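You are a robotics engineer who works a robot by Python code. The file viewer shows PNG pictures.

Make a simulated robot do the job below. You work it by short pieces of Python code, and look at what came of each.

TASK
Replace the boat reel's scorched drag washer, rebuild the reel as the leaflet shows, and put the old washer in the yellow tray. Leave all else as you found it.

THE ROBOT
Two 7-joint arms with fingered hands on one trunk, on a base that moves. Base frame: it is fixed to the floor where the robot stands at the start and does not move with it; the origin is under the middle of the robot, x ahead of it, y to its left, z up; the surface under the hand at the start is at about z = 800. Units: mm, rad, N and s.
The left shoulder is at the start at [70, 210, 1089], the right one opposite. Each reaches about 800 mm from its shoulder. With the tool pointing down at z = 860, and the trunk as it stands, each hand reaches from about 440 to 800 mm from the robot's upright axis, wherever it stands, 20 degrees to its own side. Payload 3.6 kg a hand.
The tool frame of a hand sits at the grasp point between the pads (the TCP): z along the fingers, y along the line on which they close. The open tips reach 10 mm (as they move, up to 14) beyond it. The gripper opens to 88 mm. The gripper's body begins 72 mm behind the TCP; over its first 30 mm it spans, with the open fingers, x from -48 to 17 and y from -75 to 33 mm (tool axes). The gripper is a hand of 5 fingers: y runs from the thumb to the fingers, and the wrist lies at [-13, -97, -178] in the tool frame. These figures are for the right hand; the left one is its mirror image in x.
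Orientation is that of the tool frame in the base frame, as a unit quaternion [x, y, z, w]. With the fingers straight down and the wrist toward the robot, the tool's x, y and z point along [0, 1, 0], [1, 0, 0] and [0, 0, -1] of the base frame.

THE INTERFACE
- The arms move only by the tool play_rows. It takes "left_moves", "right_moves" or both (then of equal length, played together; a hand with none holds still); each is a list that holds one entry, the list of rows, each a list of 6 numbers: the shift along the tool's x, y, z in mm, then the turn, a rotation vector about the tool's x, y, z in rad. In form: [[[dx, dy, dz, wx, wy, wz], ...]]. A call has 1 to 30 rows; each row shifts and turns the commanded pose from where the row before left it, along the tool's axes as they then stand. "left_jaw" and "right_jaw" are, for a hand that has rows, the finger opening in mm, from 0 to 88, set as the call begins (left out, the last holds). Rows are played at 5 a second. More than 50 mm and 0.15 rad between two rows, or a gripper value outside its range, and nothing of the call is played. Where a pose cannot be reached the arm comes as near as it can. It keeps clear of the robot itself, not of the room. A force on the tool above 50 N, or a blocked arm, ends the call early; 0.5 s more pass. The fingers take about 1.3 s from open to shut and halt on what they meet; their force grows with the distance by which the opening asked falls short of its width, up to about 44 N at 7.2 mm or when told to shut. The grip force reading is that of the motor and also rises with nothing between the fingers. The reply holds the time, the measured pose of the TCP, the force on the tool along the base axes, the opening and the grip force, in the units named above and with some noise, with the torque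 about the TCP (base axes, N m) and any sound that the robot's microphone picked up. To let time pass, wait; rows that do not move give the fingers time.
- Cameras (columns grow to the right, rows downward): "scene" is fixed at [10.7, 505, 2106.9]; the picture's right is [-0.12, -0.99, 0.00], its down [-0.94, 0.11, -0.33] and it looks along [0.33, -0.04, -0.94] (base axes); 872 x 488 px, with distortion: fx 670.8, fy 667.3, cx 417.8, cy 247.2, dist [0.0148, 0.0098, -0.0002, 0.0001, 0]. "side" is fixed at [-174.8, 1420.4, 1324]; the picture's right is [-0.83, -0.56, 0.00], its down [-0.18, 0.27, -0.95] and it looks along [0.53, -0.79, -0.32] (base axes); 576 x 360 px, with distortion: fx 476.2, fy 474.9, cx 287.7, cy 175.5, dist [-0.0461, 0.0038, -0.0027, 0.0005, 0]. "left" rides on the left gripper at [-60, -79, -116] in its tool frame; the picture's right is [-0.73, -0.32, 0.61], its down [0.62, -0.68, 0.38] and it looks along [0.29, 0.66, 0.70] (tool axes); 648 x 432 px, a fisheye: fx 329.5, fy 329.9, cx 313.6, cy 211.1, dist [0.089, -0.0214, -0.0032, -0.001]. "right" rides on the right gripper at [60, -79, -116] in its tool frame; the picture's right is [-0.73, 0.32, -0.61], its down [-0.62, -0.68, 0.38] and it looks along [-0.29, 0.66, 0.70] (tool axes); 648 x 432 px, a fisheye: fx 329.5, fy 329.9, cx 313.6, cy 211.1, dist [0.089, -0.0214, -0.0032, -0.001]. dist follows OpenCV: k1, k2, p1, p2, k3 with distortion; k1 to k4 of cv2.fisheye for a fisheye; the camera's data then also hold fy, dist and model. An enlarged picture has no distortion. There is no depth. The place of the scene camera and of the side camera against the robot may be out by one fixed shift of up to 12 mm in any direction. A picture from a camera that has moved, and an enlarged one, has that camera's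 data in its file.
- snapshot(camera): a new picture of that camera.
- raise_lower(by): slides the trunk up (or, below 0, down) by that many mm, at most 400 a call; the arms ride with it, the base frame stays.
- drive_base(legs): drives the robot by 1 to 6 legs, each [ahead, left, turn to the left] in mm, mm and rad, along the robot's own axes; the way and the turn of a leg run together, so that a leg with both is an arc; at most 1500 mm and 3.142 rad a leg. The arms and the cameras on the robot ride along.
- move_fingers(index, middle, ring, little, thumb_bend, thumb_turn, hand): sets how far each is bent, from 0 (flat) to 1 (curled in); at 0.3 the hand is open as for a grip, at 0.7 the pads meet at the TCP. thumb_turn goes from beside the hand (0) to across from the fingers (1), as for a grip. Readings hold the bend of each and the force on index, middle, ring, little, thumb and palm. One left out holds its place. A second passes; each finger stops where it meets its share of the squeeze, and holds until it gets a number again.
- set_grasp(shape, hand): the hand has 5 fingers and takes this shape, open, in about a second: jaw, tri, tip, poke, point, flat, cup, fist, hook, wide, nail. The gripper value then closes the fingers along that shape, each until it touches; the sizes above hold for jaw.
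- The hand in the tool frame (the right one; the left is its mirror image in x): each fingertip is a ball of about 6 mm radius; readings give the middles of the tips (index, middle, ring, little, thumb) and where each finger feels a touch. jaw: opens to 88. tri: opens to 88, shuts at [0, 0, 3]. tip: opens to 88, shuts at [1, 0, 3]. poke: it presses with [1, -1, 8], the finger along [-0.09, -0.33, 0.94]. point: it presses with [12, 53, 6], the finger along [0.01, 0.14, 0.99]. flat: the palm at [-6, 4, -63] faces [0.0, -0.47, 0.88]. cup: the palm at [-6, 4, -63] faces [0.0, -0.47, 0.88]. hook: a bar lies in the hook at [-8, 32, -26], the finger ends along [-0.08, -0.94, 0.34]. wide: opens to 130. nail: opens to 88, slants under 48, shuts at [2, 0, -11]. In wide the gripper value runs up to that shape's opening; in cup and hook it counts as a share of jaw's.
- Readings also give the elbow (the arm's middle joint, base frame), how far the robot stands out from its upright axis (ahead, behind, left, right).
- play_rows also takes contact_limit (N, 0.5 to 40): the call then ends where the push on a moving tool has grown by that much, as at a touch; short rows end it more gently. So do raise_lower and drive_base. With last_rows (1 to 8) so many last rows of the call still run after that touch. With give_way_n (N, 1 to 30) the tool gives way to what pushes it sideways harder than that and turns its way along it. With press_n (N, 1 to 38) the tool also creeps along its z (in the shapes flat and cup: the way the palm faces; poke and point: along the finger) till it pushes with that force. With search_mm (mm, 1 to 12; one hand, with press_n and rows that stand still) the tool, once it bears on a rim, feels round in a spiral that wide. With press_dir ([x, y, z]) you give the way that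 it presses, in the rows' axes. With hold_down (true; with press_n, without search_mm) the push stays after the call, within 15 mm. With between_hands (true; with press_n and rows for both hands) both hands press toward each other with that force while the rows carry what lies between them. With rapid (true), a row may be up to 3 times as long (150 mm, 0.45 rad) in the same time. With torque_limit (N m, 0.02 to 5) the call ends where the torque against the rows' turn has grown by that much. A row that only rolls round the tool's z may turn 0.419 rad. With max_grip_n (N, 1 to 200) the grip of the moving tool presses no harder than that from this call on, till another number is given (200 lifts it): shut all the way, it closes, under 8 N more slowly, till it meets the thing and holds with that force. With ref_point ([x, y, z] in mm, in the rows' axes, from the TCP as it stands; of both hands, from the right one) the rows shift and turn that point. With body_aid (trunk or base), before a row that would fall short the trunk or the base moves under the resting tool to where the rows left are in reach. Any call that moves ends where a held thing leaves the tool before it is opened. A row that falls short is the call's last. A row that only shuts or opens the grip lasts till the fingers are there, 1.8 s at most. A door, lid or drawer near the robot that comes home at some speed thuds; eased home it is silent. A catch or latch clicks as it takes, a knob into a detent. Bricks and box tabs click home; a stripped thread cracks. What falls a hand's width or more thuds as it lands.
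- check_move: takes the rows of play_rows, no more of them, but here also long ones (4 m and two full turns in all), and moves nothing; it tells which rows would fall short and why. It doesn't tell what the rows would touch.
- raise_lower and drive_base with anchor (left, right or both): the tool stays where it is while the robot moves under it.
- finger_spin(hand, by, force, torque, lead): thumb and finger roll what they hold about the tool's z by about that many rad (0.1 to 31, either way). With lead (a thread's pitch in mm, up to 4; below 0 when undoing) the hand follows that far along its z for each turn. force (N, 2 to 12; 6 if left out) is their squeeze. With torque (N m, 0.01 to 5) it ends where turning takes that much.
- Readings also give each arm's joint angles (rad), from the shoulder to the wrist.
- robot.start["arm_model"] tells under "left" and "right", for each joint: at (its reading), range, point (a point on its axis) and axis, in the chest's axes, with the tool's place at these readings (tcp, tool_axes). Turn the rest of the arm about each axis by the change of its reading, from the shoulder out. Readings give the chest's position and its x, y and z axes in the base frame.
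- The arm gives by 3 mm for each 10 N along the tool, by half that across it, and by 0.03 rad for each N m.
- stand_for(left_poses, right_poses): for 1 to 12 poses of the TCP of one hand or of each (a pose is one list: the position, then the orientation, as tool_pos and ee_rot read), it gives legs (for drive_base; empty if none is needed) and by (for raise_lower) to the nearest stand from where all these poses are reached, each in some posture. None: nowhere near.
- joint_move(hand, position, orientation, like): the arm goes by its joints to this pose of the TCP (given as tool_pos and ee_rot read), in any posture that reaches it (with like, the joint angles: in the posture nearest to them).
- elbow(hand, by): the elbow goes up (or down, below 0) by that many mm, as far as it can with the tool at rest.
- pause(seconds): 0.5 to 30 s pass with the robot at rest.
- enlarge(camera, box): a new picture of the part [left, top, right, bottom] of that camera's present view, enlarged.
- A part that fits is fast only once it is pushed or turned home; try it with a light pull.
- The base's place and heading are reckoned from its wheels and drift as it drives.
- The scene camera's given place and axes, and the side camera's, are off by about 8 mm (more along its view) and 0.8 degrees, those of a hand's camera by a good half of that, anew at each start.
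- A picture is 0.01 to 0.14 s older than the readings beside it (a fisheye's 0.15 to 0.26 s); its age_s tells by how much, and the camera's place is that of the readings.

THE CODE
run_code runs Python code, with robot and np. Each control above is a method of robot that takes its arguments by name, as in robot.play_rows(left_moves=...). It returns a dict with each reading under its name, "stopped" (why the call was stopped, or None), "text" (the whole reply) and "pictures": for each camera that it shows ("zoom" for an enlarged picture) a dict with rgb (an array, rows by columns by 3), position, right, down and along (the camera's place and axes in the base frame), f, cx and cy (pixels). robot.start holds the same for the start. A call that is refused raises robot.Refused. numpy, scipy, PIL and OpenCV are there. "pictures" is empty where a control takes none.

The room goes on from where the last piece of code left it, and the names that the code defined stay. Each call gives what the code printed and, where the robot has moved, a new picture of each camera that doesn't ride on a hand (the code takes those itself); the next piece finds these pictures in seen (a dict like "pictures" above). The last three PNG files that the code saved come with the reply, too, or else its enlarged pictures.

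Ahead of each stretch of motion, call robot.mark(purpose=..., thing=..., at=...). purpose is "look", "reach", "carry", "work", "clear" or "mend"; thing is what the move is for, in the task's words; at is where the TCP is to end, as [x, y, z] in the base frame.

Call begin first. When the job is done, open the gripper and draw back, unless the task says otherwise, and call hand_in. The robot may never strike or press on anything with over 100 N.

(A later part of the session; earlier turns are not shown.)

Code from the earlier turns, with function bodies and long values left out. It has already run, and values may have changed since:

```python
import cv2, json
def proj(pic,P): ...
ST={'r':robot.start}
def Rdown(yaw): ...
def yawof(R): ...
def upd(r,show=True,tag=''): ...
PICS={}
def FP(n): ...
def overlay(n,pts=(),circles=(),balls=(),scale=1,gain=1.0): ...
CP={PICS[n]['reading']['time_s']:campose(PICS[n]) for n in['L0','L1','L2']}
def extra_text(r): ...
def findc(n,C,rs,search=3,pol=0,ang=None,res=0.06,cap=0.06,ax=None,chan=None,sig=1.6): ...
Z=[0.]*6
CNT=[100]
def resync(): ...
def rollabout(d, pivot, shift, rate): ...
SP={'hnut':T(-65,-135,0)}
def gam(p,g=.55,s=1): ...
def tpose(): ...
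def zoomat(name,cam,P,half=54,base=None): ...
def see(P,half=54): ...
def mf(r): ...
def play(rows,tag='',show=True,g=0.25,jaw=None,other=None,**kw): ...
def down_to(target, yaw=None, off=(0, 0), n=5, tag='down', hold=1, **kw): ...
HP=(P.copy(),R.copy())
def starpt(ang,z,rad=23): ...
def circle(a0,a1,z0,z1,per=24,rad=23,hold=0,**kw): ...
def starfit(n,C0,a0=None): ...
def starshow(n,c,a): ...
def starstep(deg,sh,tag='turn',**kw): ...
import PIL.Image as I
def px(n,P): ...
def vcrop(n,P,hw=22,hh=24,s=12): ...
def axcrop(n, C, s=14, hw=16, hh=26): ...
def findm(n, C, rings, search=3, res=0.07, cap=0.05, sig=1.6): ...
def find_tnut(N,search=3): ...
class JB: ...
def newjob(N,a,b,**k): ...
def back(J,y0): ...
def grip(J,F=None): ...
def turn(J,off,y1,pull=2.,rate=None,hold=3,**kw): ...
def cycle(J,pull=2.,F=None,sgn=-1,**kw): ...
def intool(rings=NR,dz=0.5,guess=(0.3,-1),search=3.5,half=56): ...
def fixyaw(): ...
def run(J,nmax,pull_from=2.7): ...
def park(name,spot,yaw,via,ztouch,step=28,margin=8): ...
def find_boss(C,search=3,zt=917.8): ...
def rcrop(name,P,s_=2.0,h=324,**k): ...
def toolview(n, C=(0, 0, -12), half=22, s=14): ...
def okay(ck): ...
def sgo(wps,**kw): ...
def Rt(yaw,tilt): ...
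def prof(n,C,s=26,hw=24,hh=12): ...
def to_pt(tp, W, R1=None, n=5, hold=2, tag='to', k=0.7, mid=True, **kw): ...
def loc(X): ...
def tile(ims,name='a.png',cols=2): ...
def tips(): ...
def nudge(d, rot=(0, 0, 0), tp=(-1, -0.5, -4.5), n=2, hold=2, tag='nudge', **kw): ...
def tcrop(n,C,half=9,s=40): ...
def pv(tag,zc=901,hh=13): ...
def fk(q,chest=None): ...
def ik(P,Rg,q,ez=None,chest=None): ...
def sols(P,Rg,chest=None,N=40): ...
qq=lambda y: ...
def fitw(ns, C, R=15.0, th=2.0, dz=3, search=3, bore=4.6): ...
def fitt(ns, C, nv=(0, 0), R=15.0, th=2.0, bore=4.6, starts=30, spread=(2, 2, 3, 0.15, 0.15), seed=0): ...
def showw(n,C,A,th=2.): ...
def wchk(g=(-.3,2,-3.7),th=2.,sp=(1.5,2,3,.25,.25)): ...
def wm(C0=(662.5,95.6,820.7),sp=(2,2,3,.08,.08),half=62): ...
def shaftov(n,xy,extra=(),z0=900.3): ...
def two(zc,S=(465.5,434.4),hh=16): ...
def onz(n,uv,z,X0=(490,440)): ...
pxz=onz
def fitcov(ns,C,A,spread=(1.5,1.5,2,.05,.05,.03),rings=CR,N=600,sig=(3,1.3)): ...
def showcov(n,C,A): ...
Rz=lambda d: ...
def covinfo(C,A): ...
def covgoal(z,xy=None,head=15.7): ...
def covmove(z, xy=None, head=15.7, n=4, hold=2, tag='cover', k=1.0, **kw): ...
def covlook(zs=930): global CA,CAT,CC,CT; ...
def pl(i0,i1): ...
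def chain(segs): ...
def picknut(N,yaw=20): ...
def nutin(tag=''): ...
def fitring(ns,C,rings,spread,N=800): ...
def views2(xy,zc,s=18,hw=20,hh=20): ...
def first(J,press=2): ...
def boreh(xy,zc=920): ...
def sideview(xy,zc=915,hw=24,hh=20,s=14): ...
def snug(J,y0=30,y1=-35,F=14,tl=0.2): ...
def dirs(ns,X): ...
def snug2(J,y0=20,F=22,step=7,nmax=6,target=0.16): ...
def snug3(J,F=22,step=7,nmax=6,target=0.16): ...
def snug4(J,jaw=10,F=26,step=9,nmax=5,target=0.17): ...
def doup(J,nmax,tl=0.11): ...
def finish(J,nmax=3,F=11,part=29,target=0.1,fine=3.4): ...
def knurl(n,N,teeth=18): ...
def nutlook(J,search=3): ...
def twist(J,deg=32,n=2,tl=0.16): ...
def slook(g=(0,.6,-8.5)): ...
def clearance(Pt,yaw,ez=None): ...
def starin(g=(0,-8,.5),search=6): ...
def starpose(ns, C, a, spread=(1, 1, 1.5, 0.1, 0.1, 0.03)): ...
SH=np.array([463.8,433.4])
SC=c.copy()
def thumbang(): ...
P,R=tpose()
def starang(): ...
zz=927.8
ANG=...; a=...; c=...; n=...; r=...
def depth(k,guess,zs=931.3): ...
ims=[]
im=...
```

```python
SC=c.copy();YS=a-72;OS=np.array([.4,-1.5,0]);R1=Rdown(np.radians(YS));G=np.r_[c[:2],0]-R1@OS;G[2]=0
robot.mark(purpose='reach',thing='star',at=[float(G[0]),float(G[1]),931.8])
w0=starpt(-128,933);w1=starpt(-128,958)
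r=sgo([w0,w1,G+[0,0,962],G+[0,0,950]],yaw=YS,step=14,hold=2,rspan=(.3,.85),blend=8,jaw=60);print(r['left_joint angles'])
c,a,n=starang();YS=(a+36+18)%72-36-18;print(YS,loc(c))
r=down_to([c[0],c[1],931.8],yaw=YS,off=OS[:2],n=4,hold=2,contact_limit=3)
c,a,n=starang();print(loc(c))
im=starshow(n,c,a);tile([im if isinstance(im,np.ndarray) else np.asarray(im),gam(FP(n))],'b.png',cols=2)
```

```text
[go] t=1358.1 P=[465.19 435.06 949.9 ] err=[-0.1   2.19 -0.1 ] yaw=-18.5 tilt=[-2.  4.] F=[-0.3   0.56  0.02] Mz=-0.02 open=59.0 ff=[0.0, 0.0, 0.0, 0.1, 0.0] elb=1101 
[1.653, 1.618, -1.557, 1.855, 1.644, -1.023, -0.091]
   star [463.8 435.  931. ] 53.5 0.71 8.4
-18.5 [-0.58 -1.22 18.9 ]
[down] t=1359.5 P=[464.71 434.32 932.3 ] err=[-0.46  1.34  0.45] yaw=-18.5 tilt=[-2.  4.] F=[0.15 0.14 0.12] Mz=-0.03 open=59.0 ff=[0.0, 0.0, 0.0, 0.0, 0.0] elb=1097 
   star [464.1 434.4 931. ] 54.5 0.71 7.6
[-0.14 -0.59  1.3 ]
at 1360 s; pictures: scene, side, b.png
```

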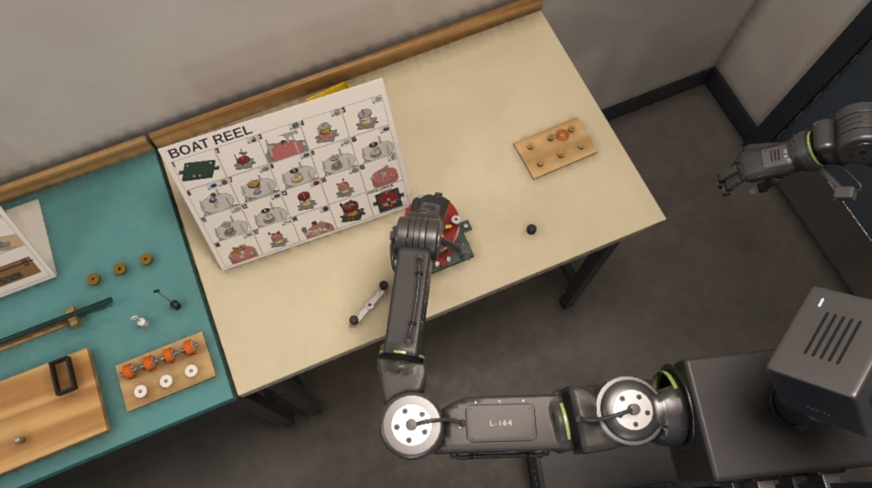

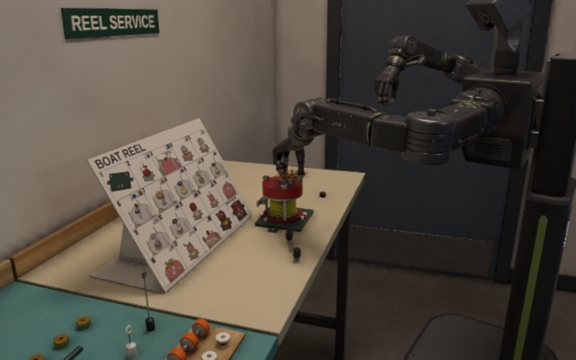

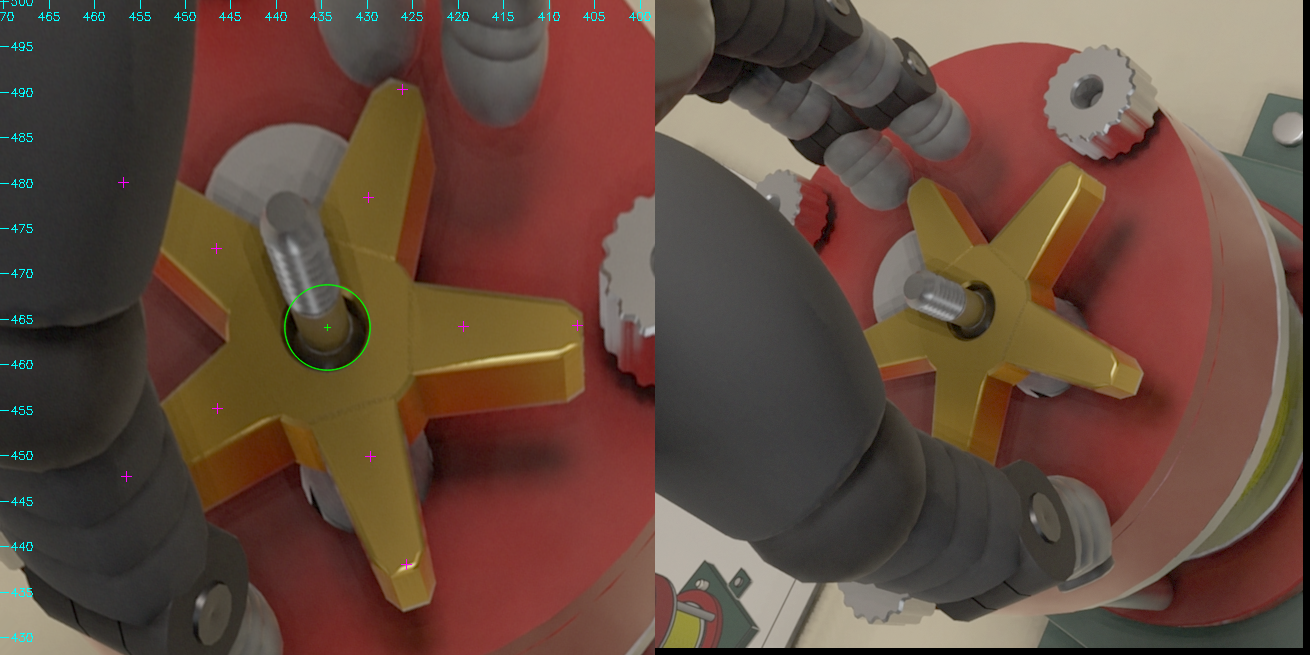

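```python
robot.mark(purpose='work',thing='star',at=[464.7,434.3,931.5])
r=play([[-.3,.5,.7,0,0,0],Z,Z,Z],tag='close',jaw=0,max_grip_n=12,g=0);print(r['left_fingertips'])
if r['left_opening']>27: r=play([Z]*4,tag='close2',g=0)
c,a,n=starang();print(loc(c))
def sstep(deg,tl=0.24):
    global c,a,n
    P,R=tpose();cc,Q=ST['cmd']
    r=play(rollabout(np.radians(deg),cc+(c-P),np.zeros(3),0.1)+[Z,Z],tag='turn',g=0,torque_limit=tl);fixyaw();print('  ',r['left_moment'],r['left_fingertips'][:2])
    c,a,n=starang();return r
if np.linalg.norm(mf(r)[:2])<4: r=sstep(-10)
im=starshow(n,c,a);tile([im if isinstance(im,np.ndarray) else np.asarray(im),gam(FP(n))],'b.png',cols=2)
```

```text
[close] t=1362.2 P=[465.79 434.33 929.91] err=[ 0.35  1.46 -1.35] yaw=-18.6 tilt=[-2.  4.] F=[1.95 0.66 0.41] Mz=0.0 open=23.6 ff=[4.1, 9.8, 0.0, 0.1, 8.3] elb=1100 
[[-8.3, 23.7, 3.3], [6.9, 10.0, 3.7], [20.5, -5.9, -48.7], [30.1, -7.1, -55.2], [-1.1, -17.8, 1.7]]
   star [463.2 434.2 931. ] 54.5 0.71 6.0
[-0.96 -2.41 -1.09]
[turn] t=1363.6 P=[465.46 433.88 930.95] err=[ 0.04  1.47 -0.31] yaw=-28.4 tilt=[ 4. -0.] F=[0.9  2.88 0.45] Mz=0.18 open=19.7 ff=[2.5, 14.4, 0.0, 0.1, 10.8] elb=1102 
   [-0.02, -0.09, 0.18] [[-7.6, 20.0, 3.0], [8.2, 10.3, 3.7]]
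   star [464.3 433.3 931. ] 49.5 0.74 4.6
at 1364 s; pictures: scene, side, b.png
```

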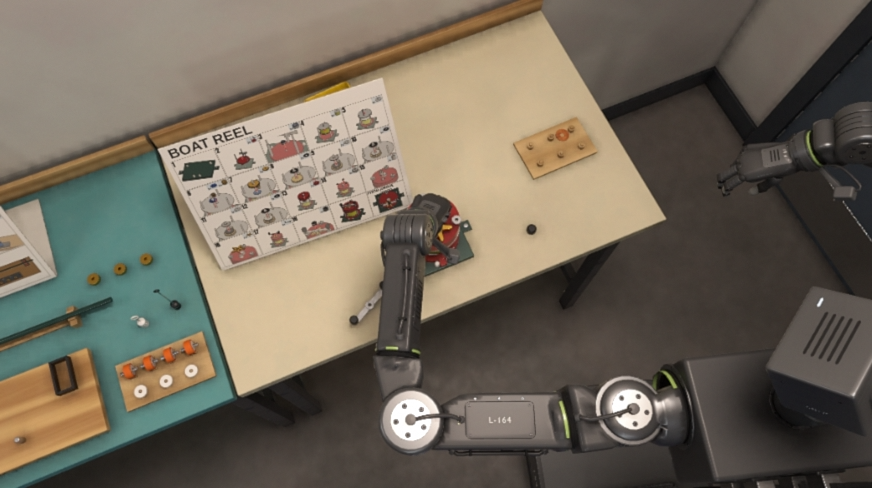

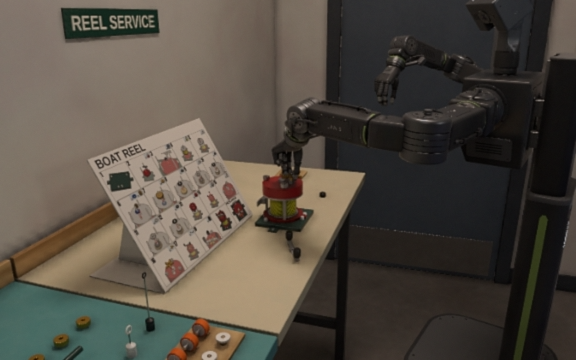

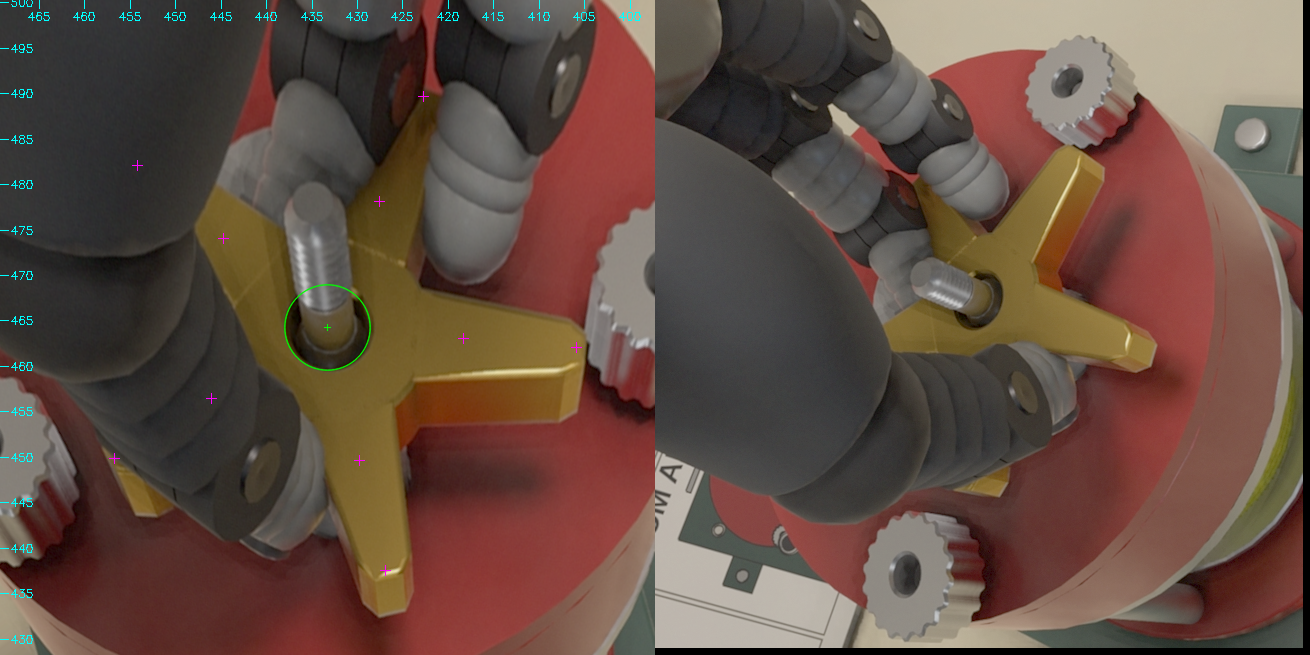

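```python
r=sstep(-7,tl=0.16)
im=starshow(n,c,a);tile([im if isinstance(im,np.ndarray) else np.asarray(im),gam(FP(n))],'b.png',cols=2)
CNT[0]+=1;rn='R%d'%CNT[0];zoomat(rn,'right',[490,442,880],half=54);I.fromarray(gam(FP(rn))).save('a.png')
```

```text
[turn] t=1365.0 P=[466.2  434.18 930.79] err=[ 0.72  1.92 -0.47] yaw=-35.1 tilt=[ 4. -3.] F=[1.   2.75 0.69] Mz=0.21 open=19.6 ff=[2.7, 16.3, 0.0, 0.1, 12.1] elb=1100 
   [-0.06, -0.05, 0.21] [[-7.6, 20.0, 3.0], [8.2, 10.3, 3.7]]
   star [464.8 433.9 931. ] 42.5 0.74 4.4
at 1365 s; pictures: scene, side, b.png, a.png
```

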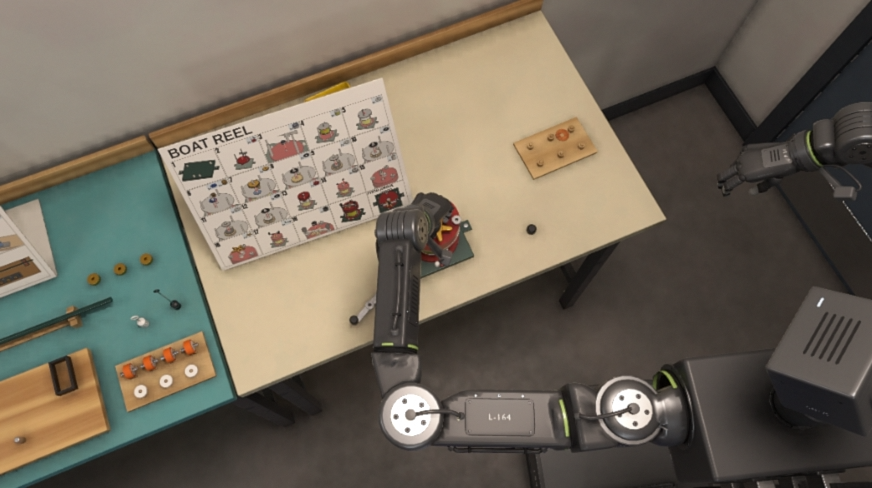

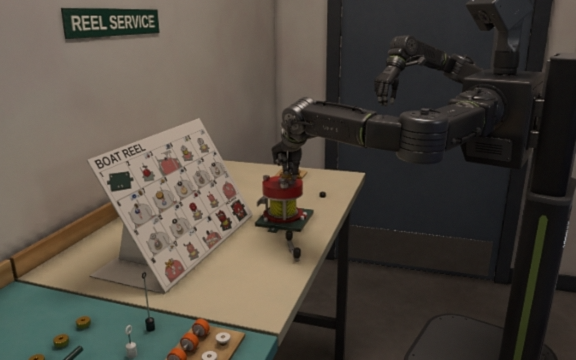

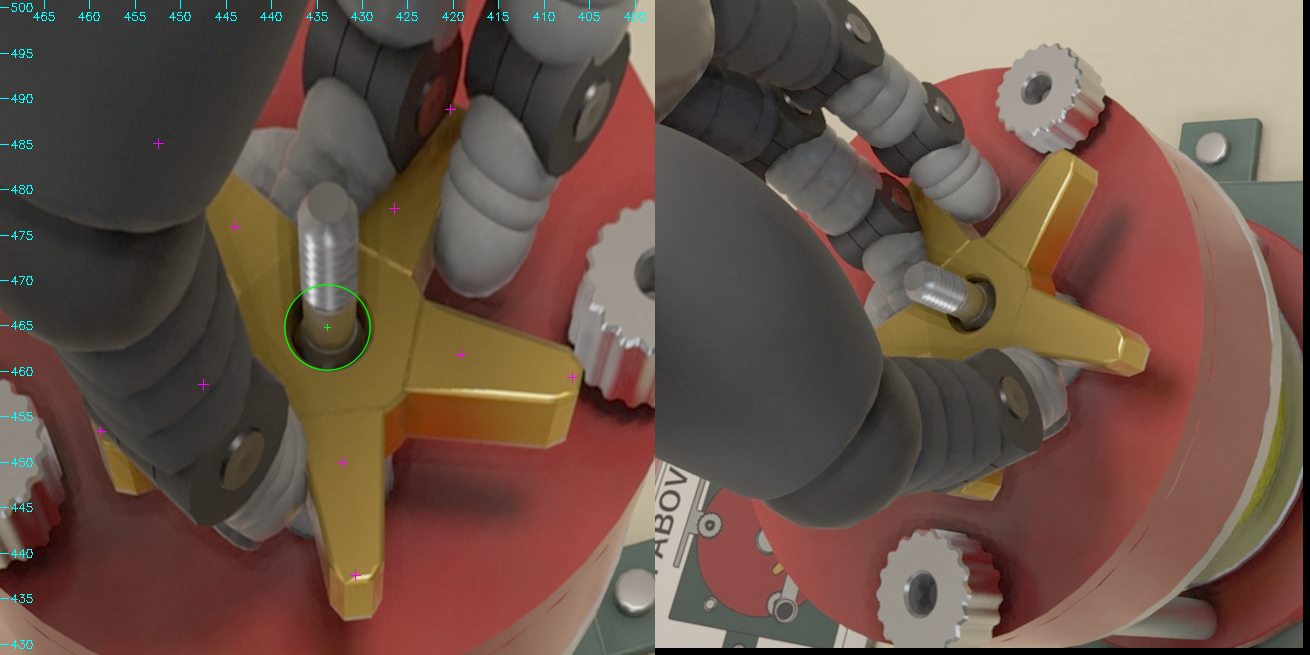

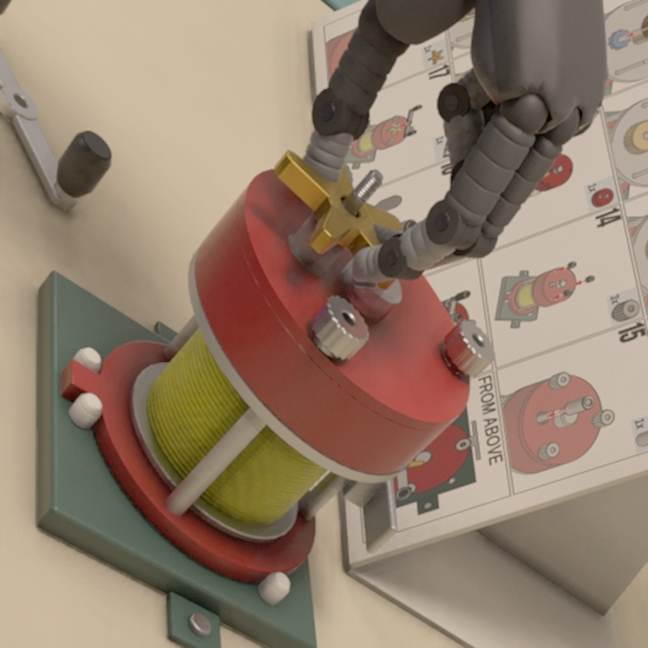

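```python
for k in range(4):
    r=sstep(-11,tl=0.14)
    if r['stopped'] or extra_text(r) or r['left_moment'][2]>0.31 or np.linalg.norm(mf(r)[:2])>4.5 or not(3<a<60): break
im=starshow(n,c,a);tile([im if isinstance(im,np.ndarray) else np.asarray(im),gam(FP(n))],'b.png',cols=2)
CNT[0]+=1;rn='R%d'%CNT[0];zoomat(rn,'right',[490,442,880],half=54);I.fromarray(gam(FP(rn))).save('a.png')
```

```text
[turn] t=1366.0 P=[465.74 434.   930.75] err=[ 0.22  2.   -0.52] yaw=-46.3 tilt=[ 8. -7.] F=[1.03 2.45 1.28] Mz=0.31 open=19.5 ff=[2.0, 17.5, 0.1, 0.0, 13.4] elb=1100 
   [-0.05, -0.05, 0.31] [[-6.7, 20.0, 2.7], [8.2, 10.3, 3.7]]
   star [464.4 433.9 931. ] 32.0 0.75 4.7
[turn] t=1367.8 P=[464.45 432.42 931.85] err=[-1.06  0.67  0.59] yaw=-57.6 tilt=[ 1. -7.] F=[-1.61  1.45  1.06] Mz=-0.02 open=11.1 ff=[0.4, 9.6, 0.1, 0.1, 11.6] elb=1100 
   [-0.01, -0.01, -0.02] [[-7.2, 11.8, 2.1], [10.8, 4.1, 4.2]]
   star [464.7 432.4 931. ] 31.0 0.48 4.6
[turn] t=1369.0 P=[468.51 433.35 932.69] err=[2.98 1.56 1.42] yaw=-64.9 tilt=[14. -7.] F=[6.3 1.5 0.8] Mz=0.13 open=8.1 ff=[6.4, 36.9, 0.0, 0.1, 18.9] elb=1104 ['stopped in row 4 (left hand): the torque grew by the amount asked; the commanded pose is now the measured one']
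   [-0.06, -0.13, 0.13] [[-6.3, 13.6, 2.9], [5.6, 2.8, 4.9]]
   star [462.4 431.4 931. ] 30.0 0.46 4.3
at 1369 s; pictures: scene, side, b.png, a.png
```

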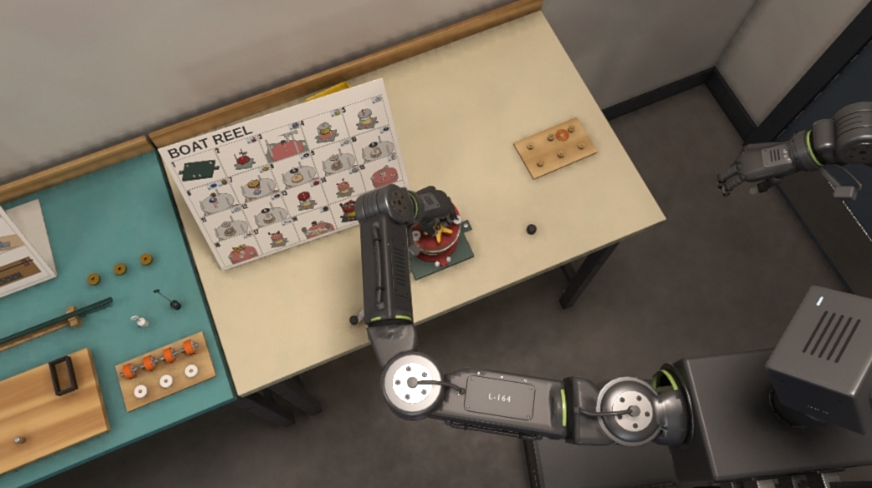

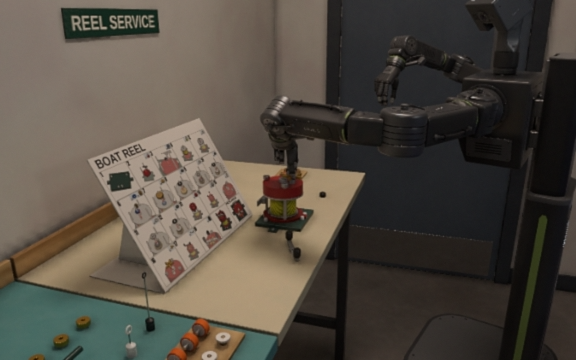

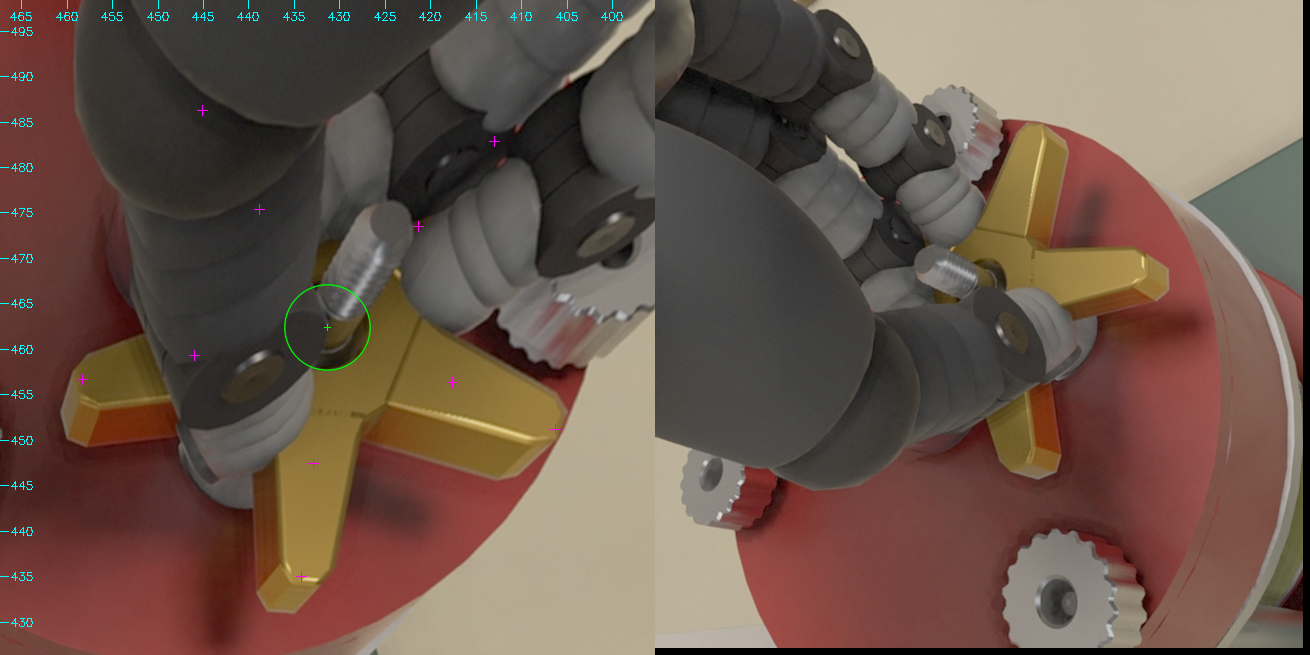

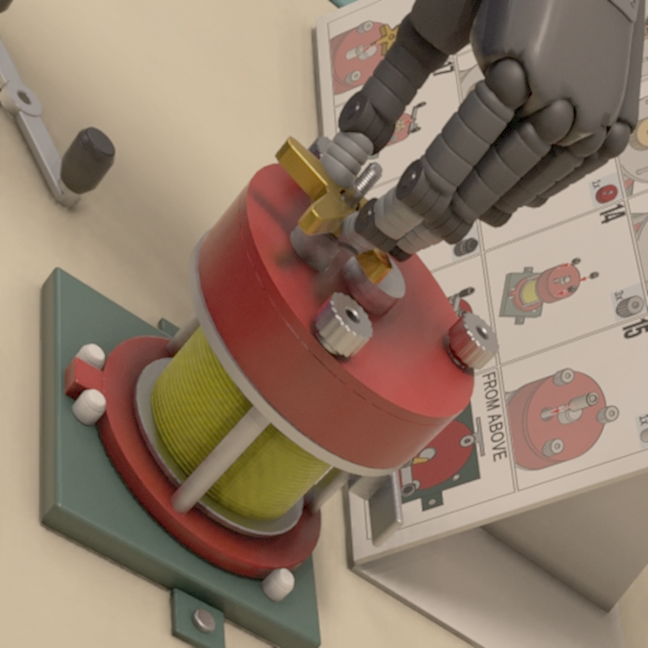

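```python
robot.mark(purpose='mend',thing='star',at=[466,433,933])
r=play([[-1.2,0,-.5,0,0,0],Z,Z],tag='open',jaw=60,g=0);resync()
c,a,n=starang();print(loc(c))
im=starshow(n,c,a);tile([im if isinstance(im,np.ndarray) else np.asarray(im),gam(FP(n))],'b.png',cols=2)
CNT[0]+=1;rn='R%d'%CNT[0];zoomat(rn,'right',[490,442,880],half=54);I.fromarray(gam(FP(rn))).save('a.png')
b,t,dz,tn=depth(n,c[:2]);print(dz,tn,b[2],t[2])
pl(60,100)
```

```text
[open] t=1370.4 P=[465.35 432.22 933.55] err=[-2.07 -0.62  0.38] yaw=-65.0 tilt=[ 8. -7.] F=[2.68 2.85 0.62] Mz=0.01 open=69.9 ff=[0.0, 0.0, 0.0, 0.0, 0.0] elb=1104 
   star [463.3 434.2 931. ] 31.5 0.75 8.2
[-1.   -2.65  2.52]
14.27 1.06 0.74 0.47
60 close 227.8 [562.6 -26.8   9.6] 20 tip 39.3 0.0 0.0 0.0 Mz 0.04 [ 1.2  2.5 -1.4  1.9  2.  -0.8 -0.3] 561 
61 lift 229.8 [558.6 -68.3  53.6] 20 tip 39.3 0.1 0.1 0.1 Mz 0.01 [ 1.2  2.5 -1.4  1.9  2.  -0.8 -0.3] 561 
62 out 233.7 [ 470.3 -261.3  319.2] 20 tip 39.3 0.0 0.1 0.0 Mz -0.01 [ 1.2  2.5 -1.4  1.9  2.  -0.8 -0.3] 565 
63  239.2 [190.9 619.5 744.6] 20 tip 39.3 0.0 0.0 0.1 Mz 0.0 [ 1.2  2.5 -1.4  1.9  2.  -0.8 -0.3] 963 
64  242.4 [191.9 620.4 960.4] 20 tip 39.3 0.1 0.1 0.0 Mz -0.02 [ 1.2  2.5 -1.4  1.9  2.  -0.8 -0.3] 1179 
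65 carry 248.0 [486.2 232.2 823. ] 20 tip 39.3 0.0 0.0 0.0 Mz 0.02 [ 1.2  2.5 -1.4  1.9  2.  -0.8 -0.3] 1178 
66 touch 250.8 [484.6 233.9 809.8] 20 tip 39.3 0.1 0.0 0.0 Mz -0.03 [ 1.2  2.5 -1.4  1.9  2.  -0.8 -0.3] 1181 S
67 park 256.0 [ 421.6  -80.1 1051.6] 20 tip 39.3 0.0 0.0 0.0 Mz -0.01 [ 1.2  2.5 -1.4  1.9  2.  -0.8 -0.3] 1178 
68  256.9 [191.2 621.6 960.6] 20 tri 80.5 0.0 0.0 0.0 Mz -0.01 [ 1.2  2.5 -1.4  1.9  2.  -0.8 -0.3] 1178 
69 over knob 260.3 [437.7 475.9 984.5] 34 tri 31.1 0.0 0.0 0.0 Mz 0.0 [ 0.2  2.1 -0.3  2.   1.4 -0.9  1.2] 1249 
70 down 261.8 [439.4 472.4 954.7] 34 tri 31.1 0.0 0.0 0.0 Mz -0.03 [ 0.1  2.1 -0.3  2.1  1.3 -0.8  1.3] 1236 
71 close 263.7 [439.4 472.4 954.6] 34 tri 8.8 2.9 6.2 8.3 Mz -0.03 [ 0.1  2.1 -0.3  2.1  1.3 -0.8  1.3] 1236 
72 lift 265.3 [438.9 472.1 966.2] 34 tri 5.3 4.2 8.0 9.1 Mz 0.03 [ 0.1  2.1 -0.3  2.1  1.3 -0.9  1.2] 1239 S
73 lower 267.4 [440.4 473.8 956.9] 34 tri 1.4 6.9 10.8 7.9 Mz 0.03 [ 0.1  2.1 -0.3  2.1  1.3 -0.9  1.3] 1236 
74 release 269.5 [440.9 474.8 981.8] 34 tri 31.6 0.1 0.1 0.0 Mz 0.01 [ 0.1  2.1 -0.3  2.   1.4 -0.9  1.2] 1244 
75  270.4 [441.8 474.4 980.4] 34 wide 127.3 0.0 0.0 0.0 Mz 0.0 [ 0.1  2.1 -0.3  2.   1.4 -0.9  1.2] 1249 
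76 over handle 275.4 [462.  434.9 974.4] -58 wide 120.5 0.0 0.0 0.1 Mz -0.06 [-0.4  1.8  0.3  1.5  2.4 -1.2 -1.1] 1164 
77 down 276.9 [462.  434.8 949.5] -59 wide 118.8 0.0 0.1 0.1 Mz 0.01 [-0.4  1.8  0.3  1.5  2.4 -1.1 -1.2] 1154 
78 close 278.3 [460.8 435.  949.6] -57 wide 100.4 2.1 4.8 7.1 Mz 0.02 [-0.4  1.8  0.3  1.5  2.4 -1.1 -1.1] 1154 
79 open 279.7 [461.  434.8 949.2] -57 wide 112.0 0.0 0.0 0.0 Mz -0.07 [-0.4  1.8  0.3  1.5  2.4 -1.1 -1.1] 1154 
80 align 280.6 [461.3 434.7 950.2] -50 wide 111.8 0.1 0.0 0.0 Mz -0.01 [-0.3  1.7  0.2  1.6  2.2 -1.1 -0.9] 1143 
81 close 282.0 [461.1 435.1 950.5] -50 wide 101.8 4.9 3.5 8.0 Mz 0.0 [-0.3  1.7  0.2  1.6  2.2 -1.1 -0.9] 1143 
82 lift 284.1 [462.  434.9 974.6] -50 wide 101.8 6.0 4.9 7.2 Mz 0.04 [-0.3  1.8  0.3  1.6  2.3 -1.1 -0.9] 1151 
83 carry 286.9 [363.9 583.9 827. ] -50 wide 104.3 3.8 3.4 4.6 Mz -0.03 [ 0.5  1.7 -0.9  1.2  2.5 -1.1 -1.6] 1110 
84 touch 288.6 [364.1 584.8 821.4] -50 wide 104.5 4.1 3.5 5.1 Mz -0.01 [ 0.5  1.7 -0.9  1.2  2.5 -1.1 -1.7] 1108 S
85 clear 291.9 [400.  519.2 975.2] -20 wide 118.9 0.0 0.0 0.0 Mz 0.0 [ 0.4  2.1 -0.7  1.7  2.4 -0.8 -0.7] 1216 
86  293.5 [399.8 520.4 973.4] -20 poke 0.0 0.1 0.1 0.0 Mz 0.02 [ 0.4  2.1 -0.7  1.7  2.4 -0.8 -0.7] 1214 
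87 over star 296.4 [451.3 433.1 964.5] 16 poke 0.0 0.0 0.1 0.0 Mz 0.02 [-0.2  2.6 -0.4  2.1  1.7 -0.2  1. ] 1332 
88  297.7 [451.7 433.5 961.9] 16 fingers 13.9 0.1 0.0 0.0 Mz 0.02 [-0.2  2.6 -0.4  2.1  1.7 -0.2  1. ] 1332 
89  299.2 [451.9 433.5 961.8] 16 fingers 7.9 0.0 0.0 0.1 Mz 0.03 [ 0.2  2.  -0.3  2.1  1.4 -0.8  0.9] 1206 
90 into gap 301.2 [436.4 436.1 931.7] 16 fingers 10.4 0.0 0.0 0.0 Mz -0.02 [ 0.2  2.  -0.4  2.1  1.3 -0.8  1. ] 1204 
91 circle 302.5 [437.2 430.4 931.4] 16 fingers 21.8 2.5 0.0 0.1 Mz -0.02 [ 0.2  1.9 -0.4  2.1  1.2 -0.8  1. ] 1198 S
92 out 304.3 [461.6 434.3 966. ] 2 fingers 37.2 0.0 0.0 0.1 Mz 0.03 [ 0.2  1.9 -0.3  2.   1.6 -0.8  0.5] 1189 
93  305.2 [462.7 434.8 964.3] 2 tri 79.5 0.1 0.0 0.1 Mz -0.01 [ 0.2  1.9 -0.3  2.   1.6 -0.8  0.5] 1189 
94 over 307.3 [466.2 436.7 958.2] 2 tri 51.3 0.0 0.0 0.0 Mz -0.01 [ 0.1  1.9 -0.2  2.   1.5 -0.8  0.5] 1184 
95 down 308.7 [467.7 434.6 931.2] -1 tri 51.5 0.0 0.1 0.1 Mz -0.03 [ 0.1  1.8 -0.3  2.   1.5 -0.7  0.4] 1171 
96 close 310.8 [465.7 434.9 930.6] -1 tri 24.9 4.2 2.9 9.9 Mz -0.04 [ 0.1  1.8 -0.3  2.   1.5 -0.7  0.4] 1171 
97 turn 312.3 [467.4 433.5 932.1] 23 tri 20.5 10.3 4.2 13.6 Mz -0.22 [-0.1  1.9 -0.1  2.   1.2 -0.9  1.1] 1179 
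98 turn 313.6 [464.8 433.5 931.5] 38 tri 18.7 6.8 10.4 12.4 Mz 0.01 [-0.2  1.9  0.1  2.1  1.1 -1.1  1.5] 1192 
99 out 317.3 [458.2 429.2 963.3] 25 tri 41.6 0.1 0.1 0.1 Mz -0.01 [ 0.1  1.9 -0.1  2.1  1.2 -1.   1.1] 1183
at 1371 s; pictures: scene, side, b.png, a.png
```

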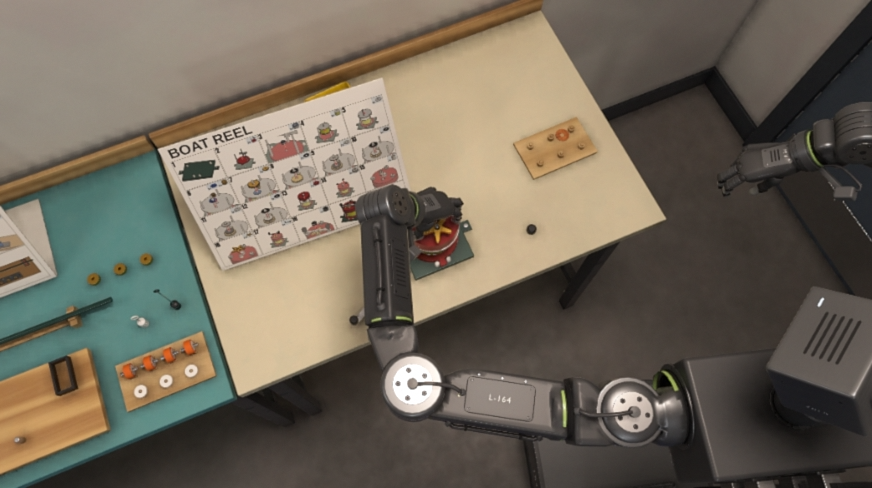

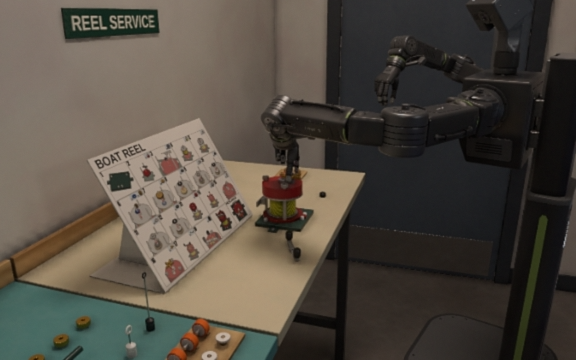

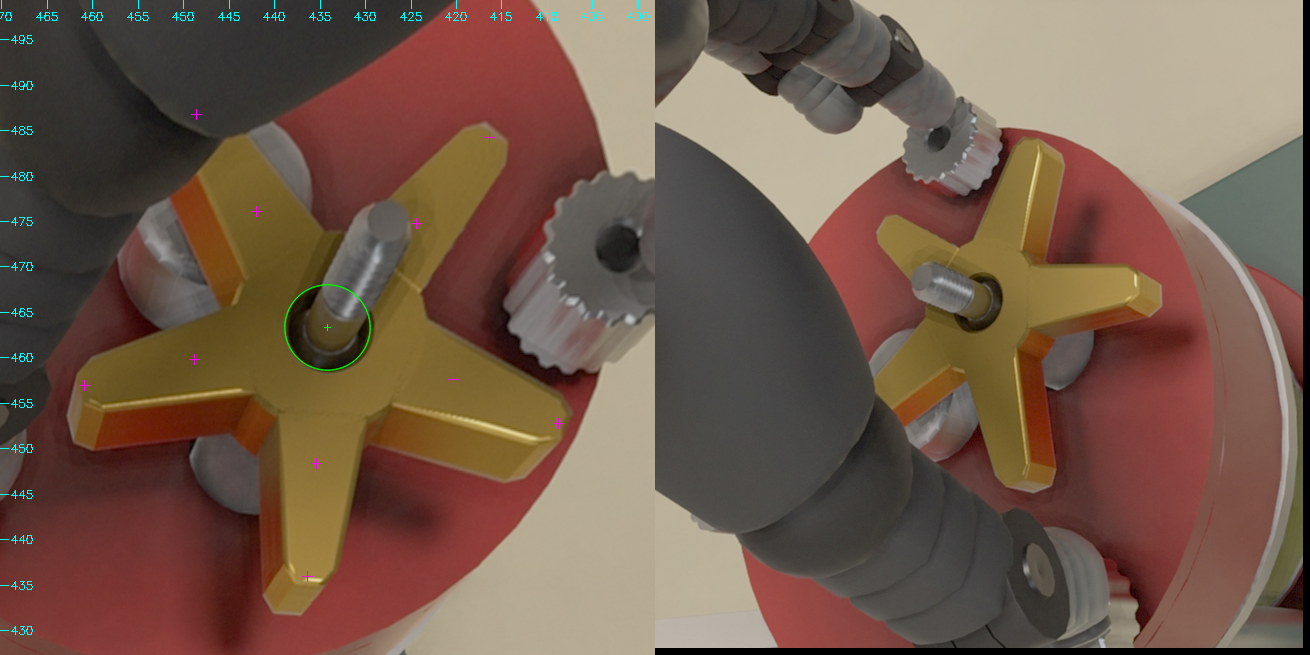

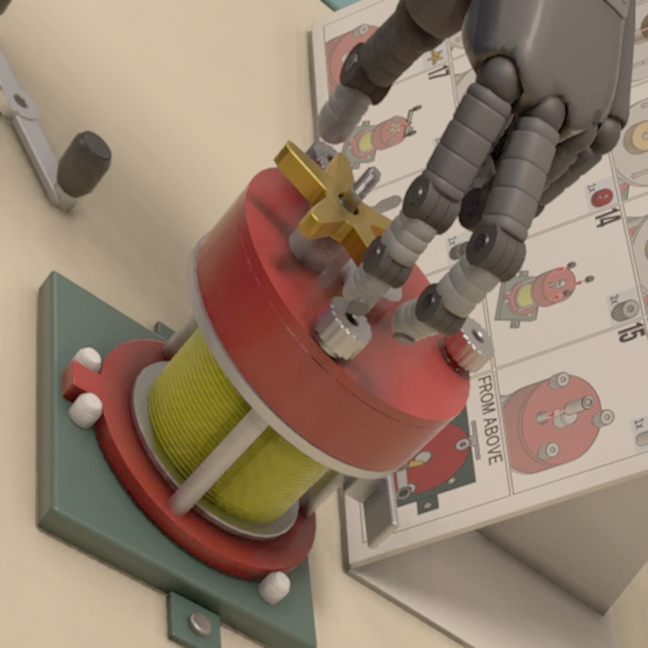

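```python
print(HP,SP['handle'])
print(chain([([465,432,975],-65),([400,530,960],-55),([364,584.5,870],-50),([364,584.5,822],-50),([364,584.5,880],-50),([430,480,985],-65),([464,434,980],-74),([464,434,950],-74)]))
```

```text
(array([364.07, 584.8 , 821.41]), array([[ 0.76,  0.64, -0.  ],
       [ 0.64, -0.76,  0.  ],
       [ 0.  , -0.  , -1.  ]])) [364.73 583.89   0.  ]
left hand would fall short: row 2, 3 (row 2: joint 3, 6 at its end (1 is at the shoulder); short by 55.0 mm and 0.07 rad; another posture of the arm reaches the last pose; with body_aid the robot looks for a place from which the rows are in reach)
at 1371 s; pictures: scene, side
```

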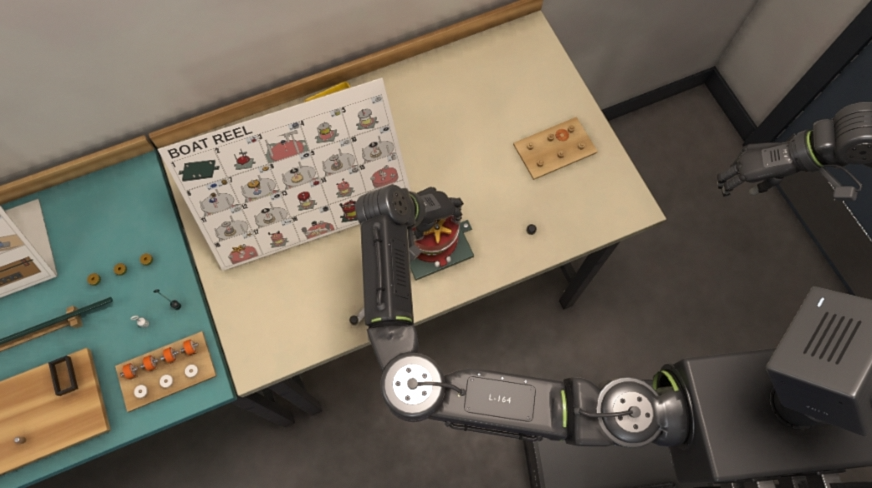

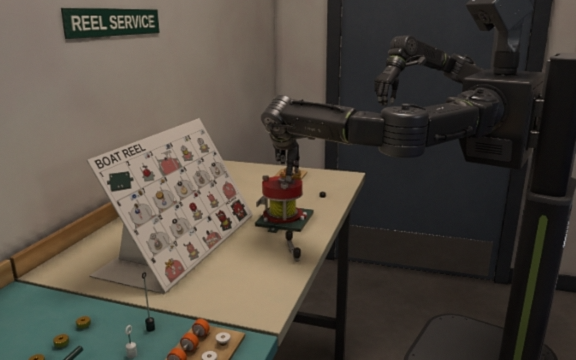

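```python
print(ST['r']['left_joint angles'])
tail=[([364,584.5,822],-50),([364,584.5,880],-50),([430,490,985],-62),([464,434,980],-74),([464,434,950],-74)]
cands={
'A':[([465,432,965],-60),([400,470,960],-50),([364,560,890],-50),([364,584.5,860],-50)],
'B':[([465,432,965],-55),([410,440,965],-30),([370,540,920],-40),([364,584.5,860],-50)],
'C':[([465,432,965],-55),([430,430,965],-20),([390,500,950],-25),([364,584.5,860],-50)],
'D':[([465,432,965],-55),([420,520,965],-35),([364,584.5,880],-40),([364,584.5,850],-50)],
'E':[([465,432,965],-65),([380,440,960],-60),([350,540,900],-50),([364,584.5,850],-50)],
}
for k,v in cands.items(): print(k,chain(v+tail)[:170])
```

```text
[1.684, 1.442, -1.658, 1.484, 2.173, -1.3, -1.164]
A every row is in reach
B every row is in reach
C every row is in reach
D every row is in reach
E every row is in reach
at 1371 s; pictures: scene, side
```

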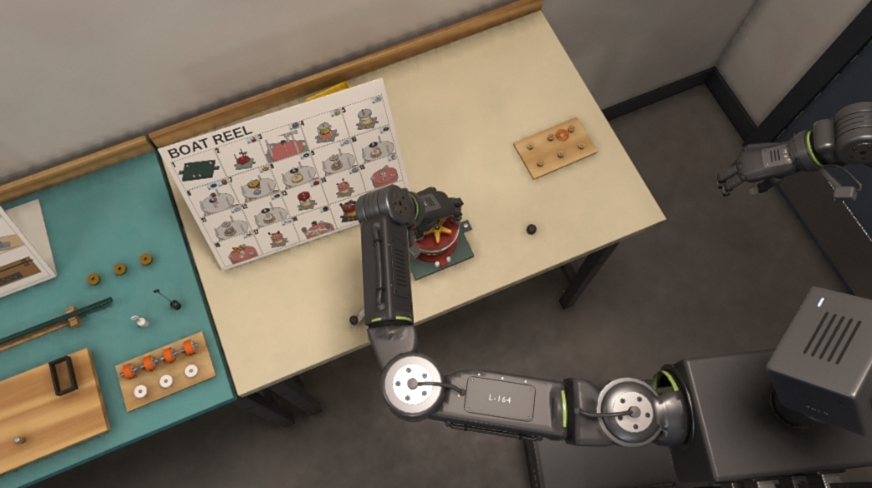

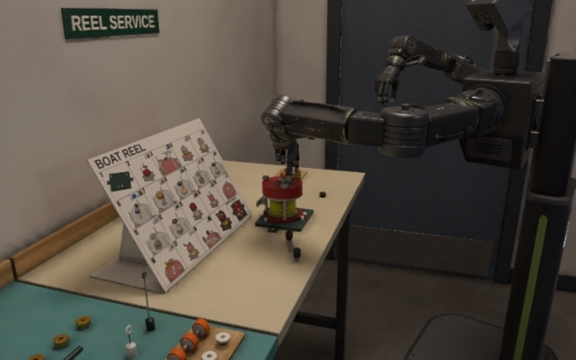

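```python
robot.mark(purpose='reach',thing='handle',at=[364,584.5,822])
r=sgo([[465,432,966],[402,470,962],[366,562,895],[364,584.5,862]],yaw=-50,step=24,hold=1,blend=15,jaw=88,max_grip_n=20);print(r['left_joint angles'])
upd(robot.set_grasp(shape='wide',hand='left'),tag='wide',show=False)
P,R=tpose()
n=see([364,584.5,815],half=150)
I.fromarray(gam(FP(n))).save('a.png');I.fromarray(gam(FP(ST['pic']))).save('b.png');print(ST['r']['left_fingertips'],P)
```

```text
[go] t=1374.2 P=[364.79 584.69 862.19] err=[0.79 0.19 0.19] yaw=-50.1 tilt=[5. 3.] F=[-0.2  0.8  0.5] Mz=-0.01 open=87.8 ff=[0.1, 0.0, 0.0, 0.1, 0.0] elb=1093 
[1.569, 1.696, -1.765, 1.257, 2.288, -1.264, -1.482]
[[-5.8, 72.2, -12.6], [9.1, 69.4, -10.6], [24.1, 64.9, -10.4], [39.1, 59.0, -24.9], [1.5, -71.0, -12.7]] [364.73 584.69 862.28]
at 1375 s; pictures: scene, side, a.png, b.png
```

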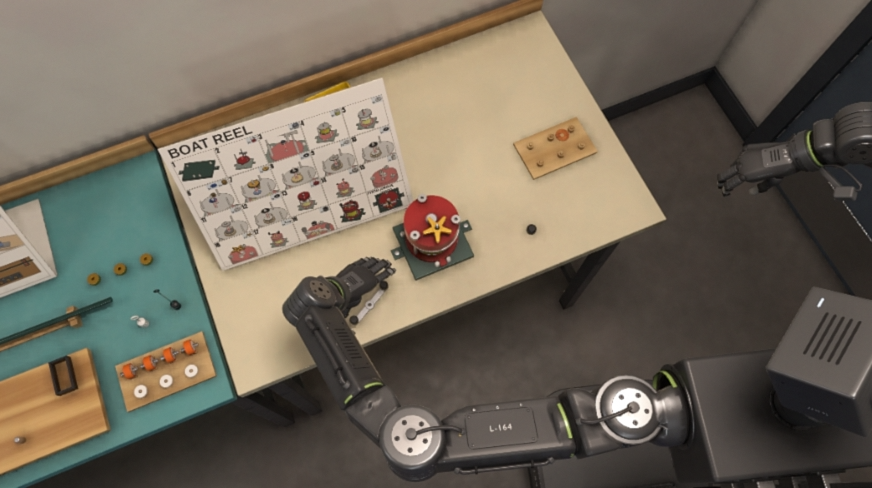

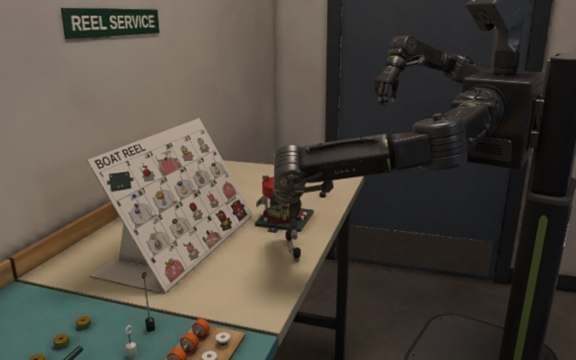

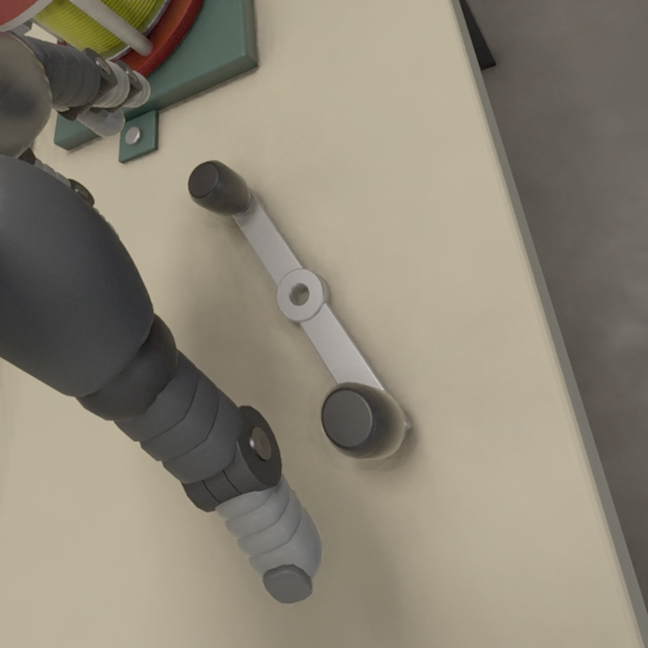

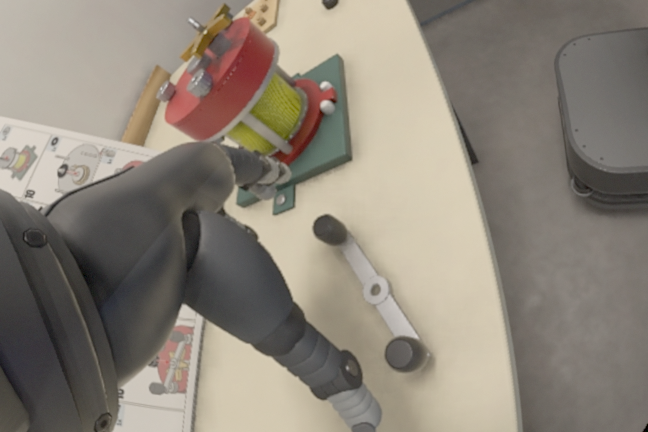

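```python
def hlook(hub0,dirdeg,zk=29.5,zh=0.,search=4):
    # hub0: guess of the middle of the hub's top face
    hub0=np.array(hub0,float);n=see(hub0,half=56);h,s=findm(n,hub0,[(8.4,1,0),(3.4,1,0)],search=search)
    u=np.array([np.cos(np.radians(dirdeg)),np.sin(np.radians(dirdeg)),0]);K=[];ims=[gam(overlay(n,circles=[(h,8.4),(h,3.4)]))]
    for sg in(1,-1):
        g=h+sg*46*u+[0,0,zk];k=see(g,half=54);c_=findc(k,g,[6.75],search=5);K.append(c_[0]);ims.append(gam(overlay(k,circles=[(c_[0],6.75)])));print('  knob',np.round(c_[0],1),c_[2])
    d=K[0]-K[1];ang=np.degrees(np.arctan2(d[1],d[0]));print('hub',np.round(h,1),s,'tool',np.round(loc(h),1),'knobs mid',np.round((K[0]+K[1])/2,1),'span',round(np.linalg.norm(d),1),'dir',round(ang,1))
    tile([cv2.resize(x,(432,432)) for x in ims],'a.png',cols=3);return h,ang,K
h0=pxz(n,(300,293),808,(364,584));print(h0)
for z in (832,835,838):
    k1=pxz(n,(204,180),z,(390,550));k2=pxz(n,(348,417),z,(340,620));print(z,np.round((k1+k2)/2,1),np.linalg.norm(k1-k2),np.degrees(np.arctan2(*(k1-k2)[[1,0]])))
h,ang,K=hlook(h0,-50,zk=27)
```

```text
[363.28 581.66 808.  ]
832 [363. 582. 832.] 91.51331617296066 -45.37403395970552
835 [361.1 582.5 835. ] 89.6741197131933 -45.37403395981378
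838 [359.1 583.  838. ] 87.83492325346215 -45.37403395981378
  knob [393.5 550.5 835. ] 0.7
  knob [330.3 614.9 835. ] 0.75
hub [363.5 582.1 808. ] 0.56 tool [-2.9  1.1 54.3] knobs mid [361.9 582.7 835. ] span 90.2 dir -45.5
at 1375 s; pictures: a.png
```

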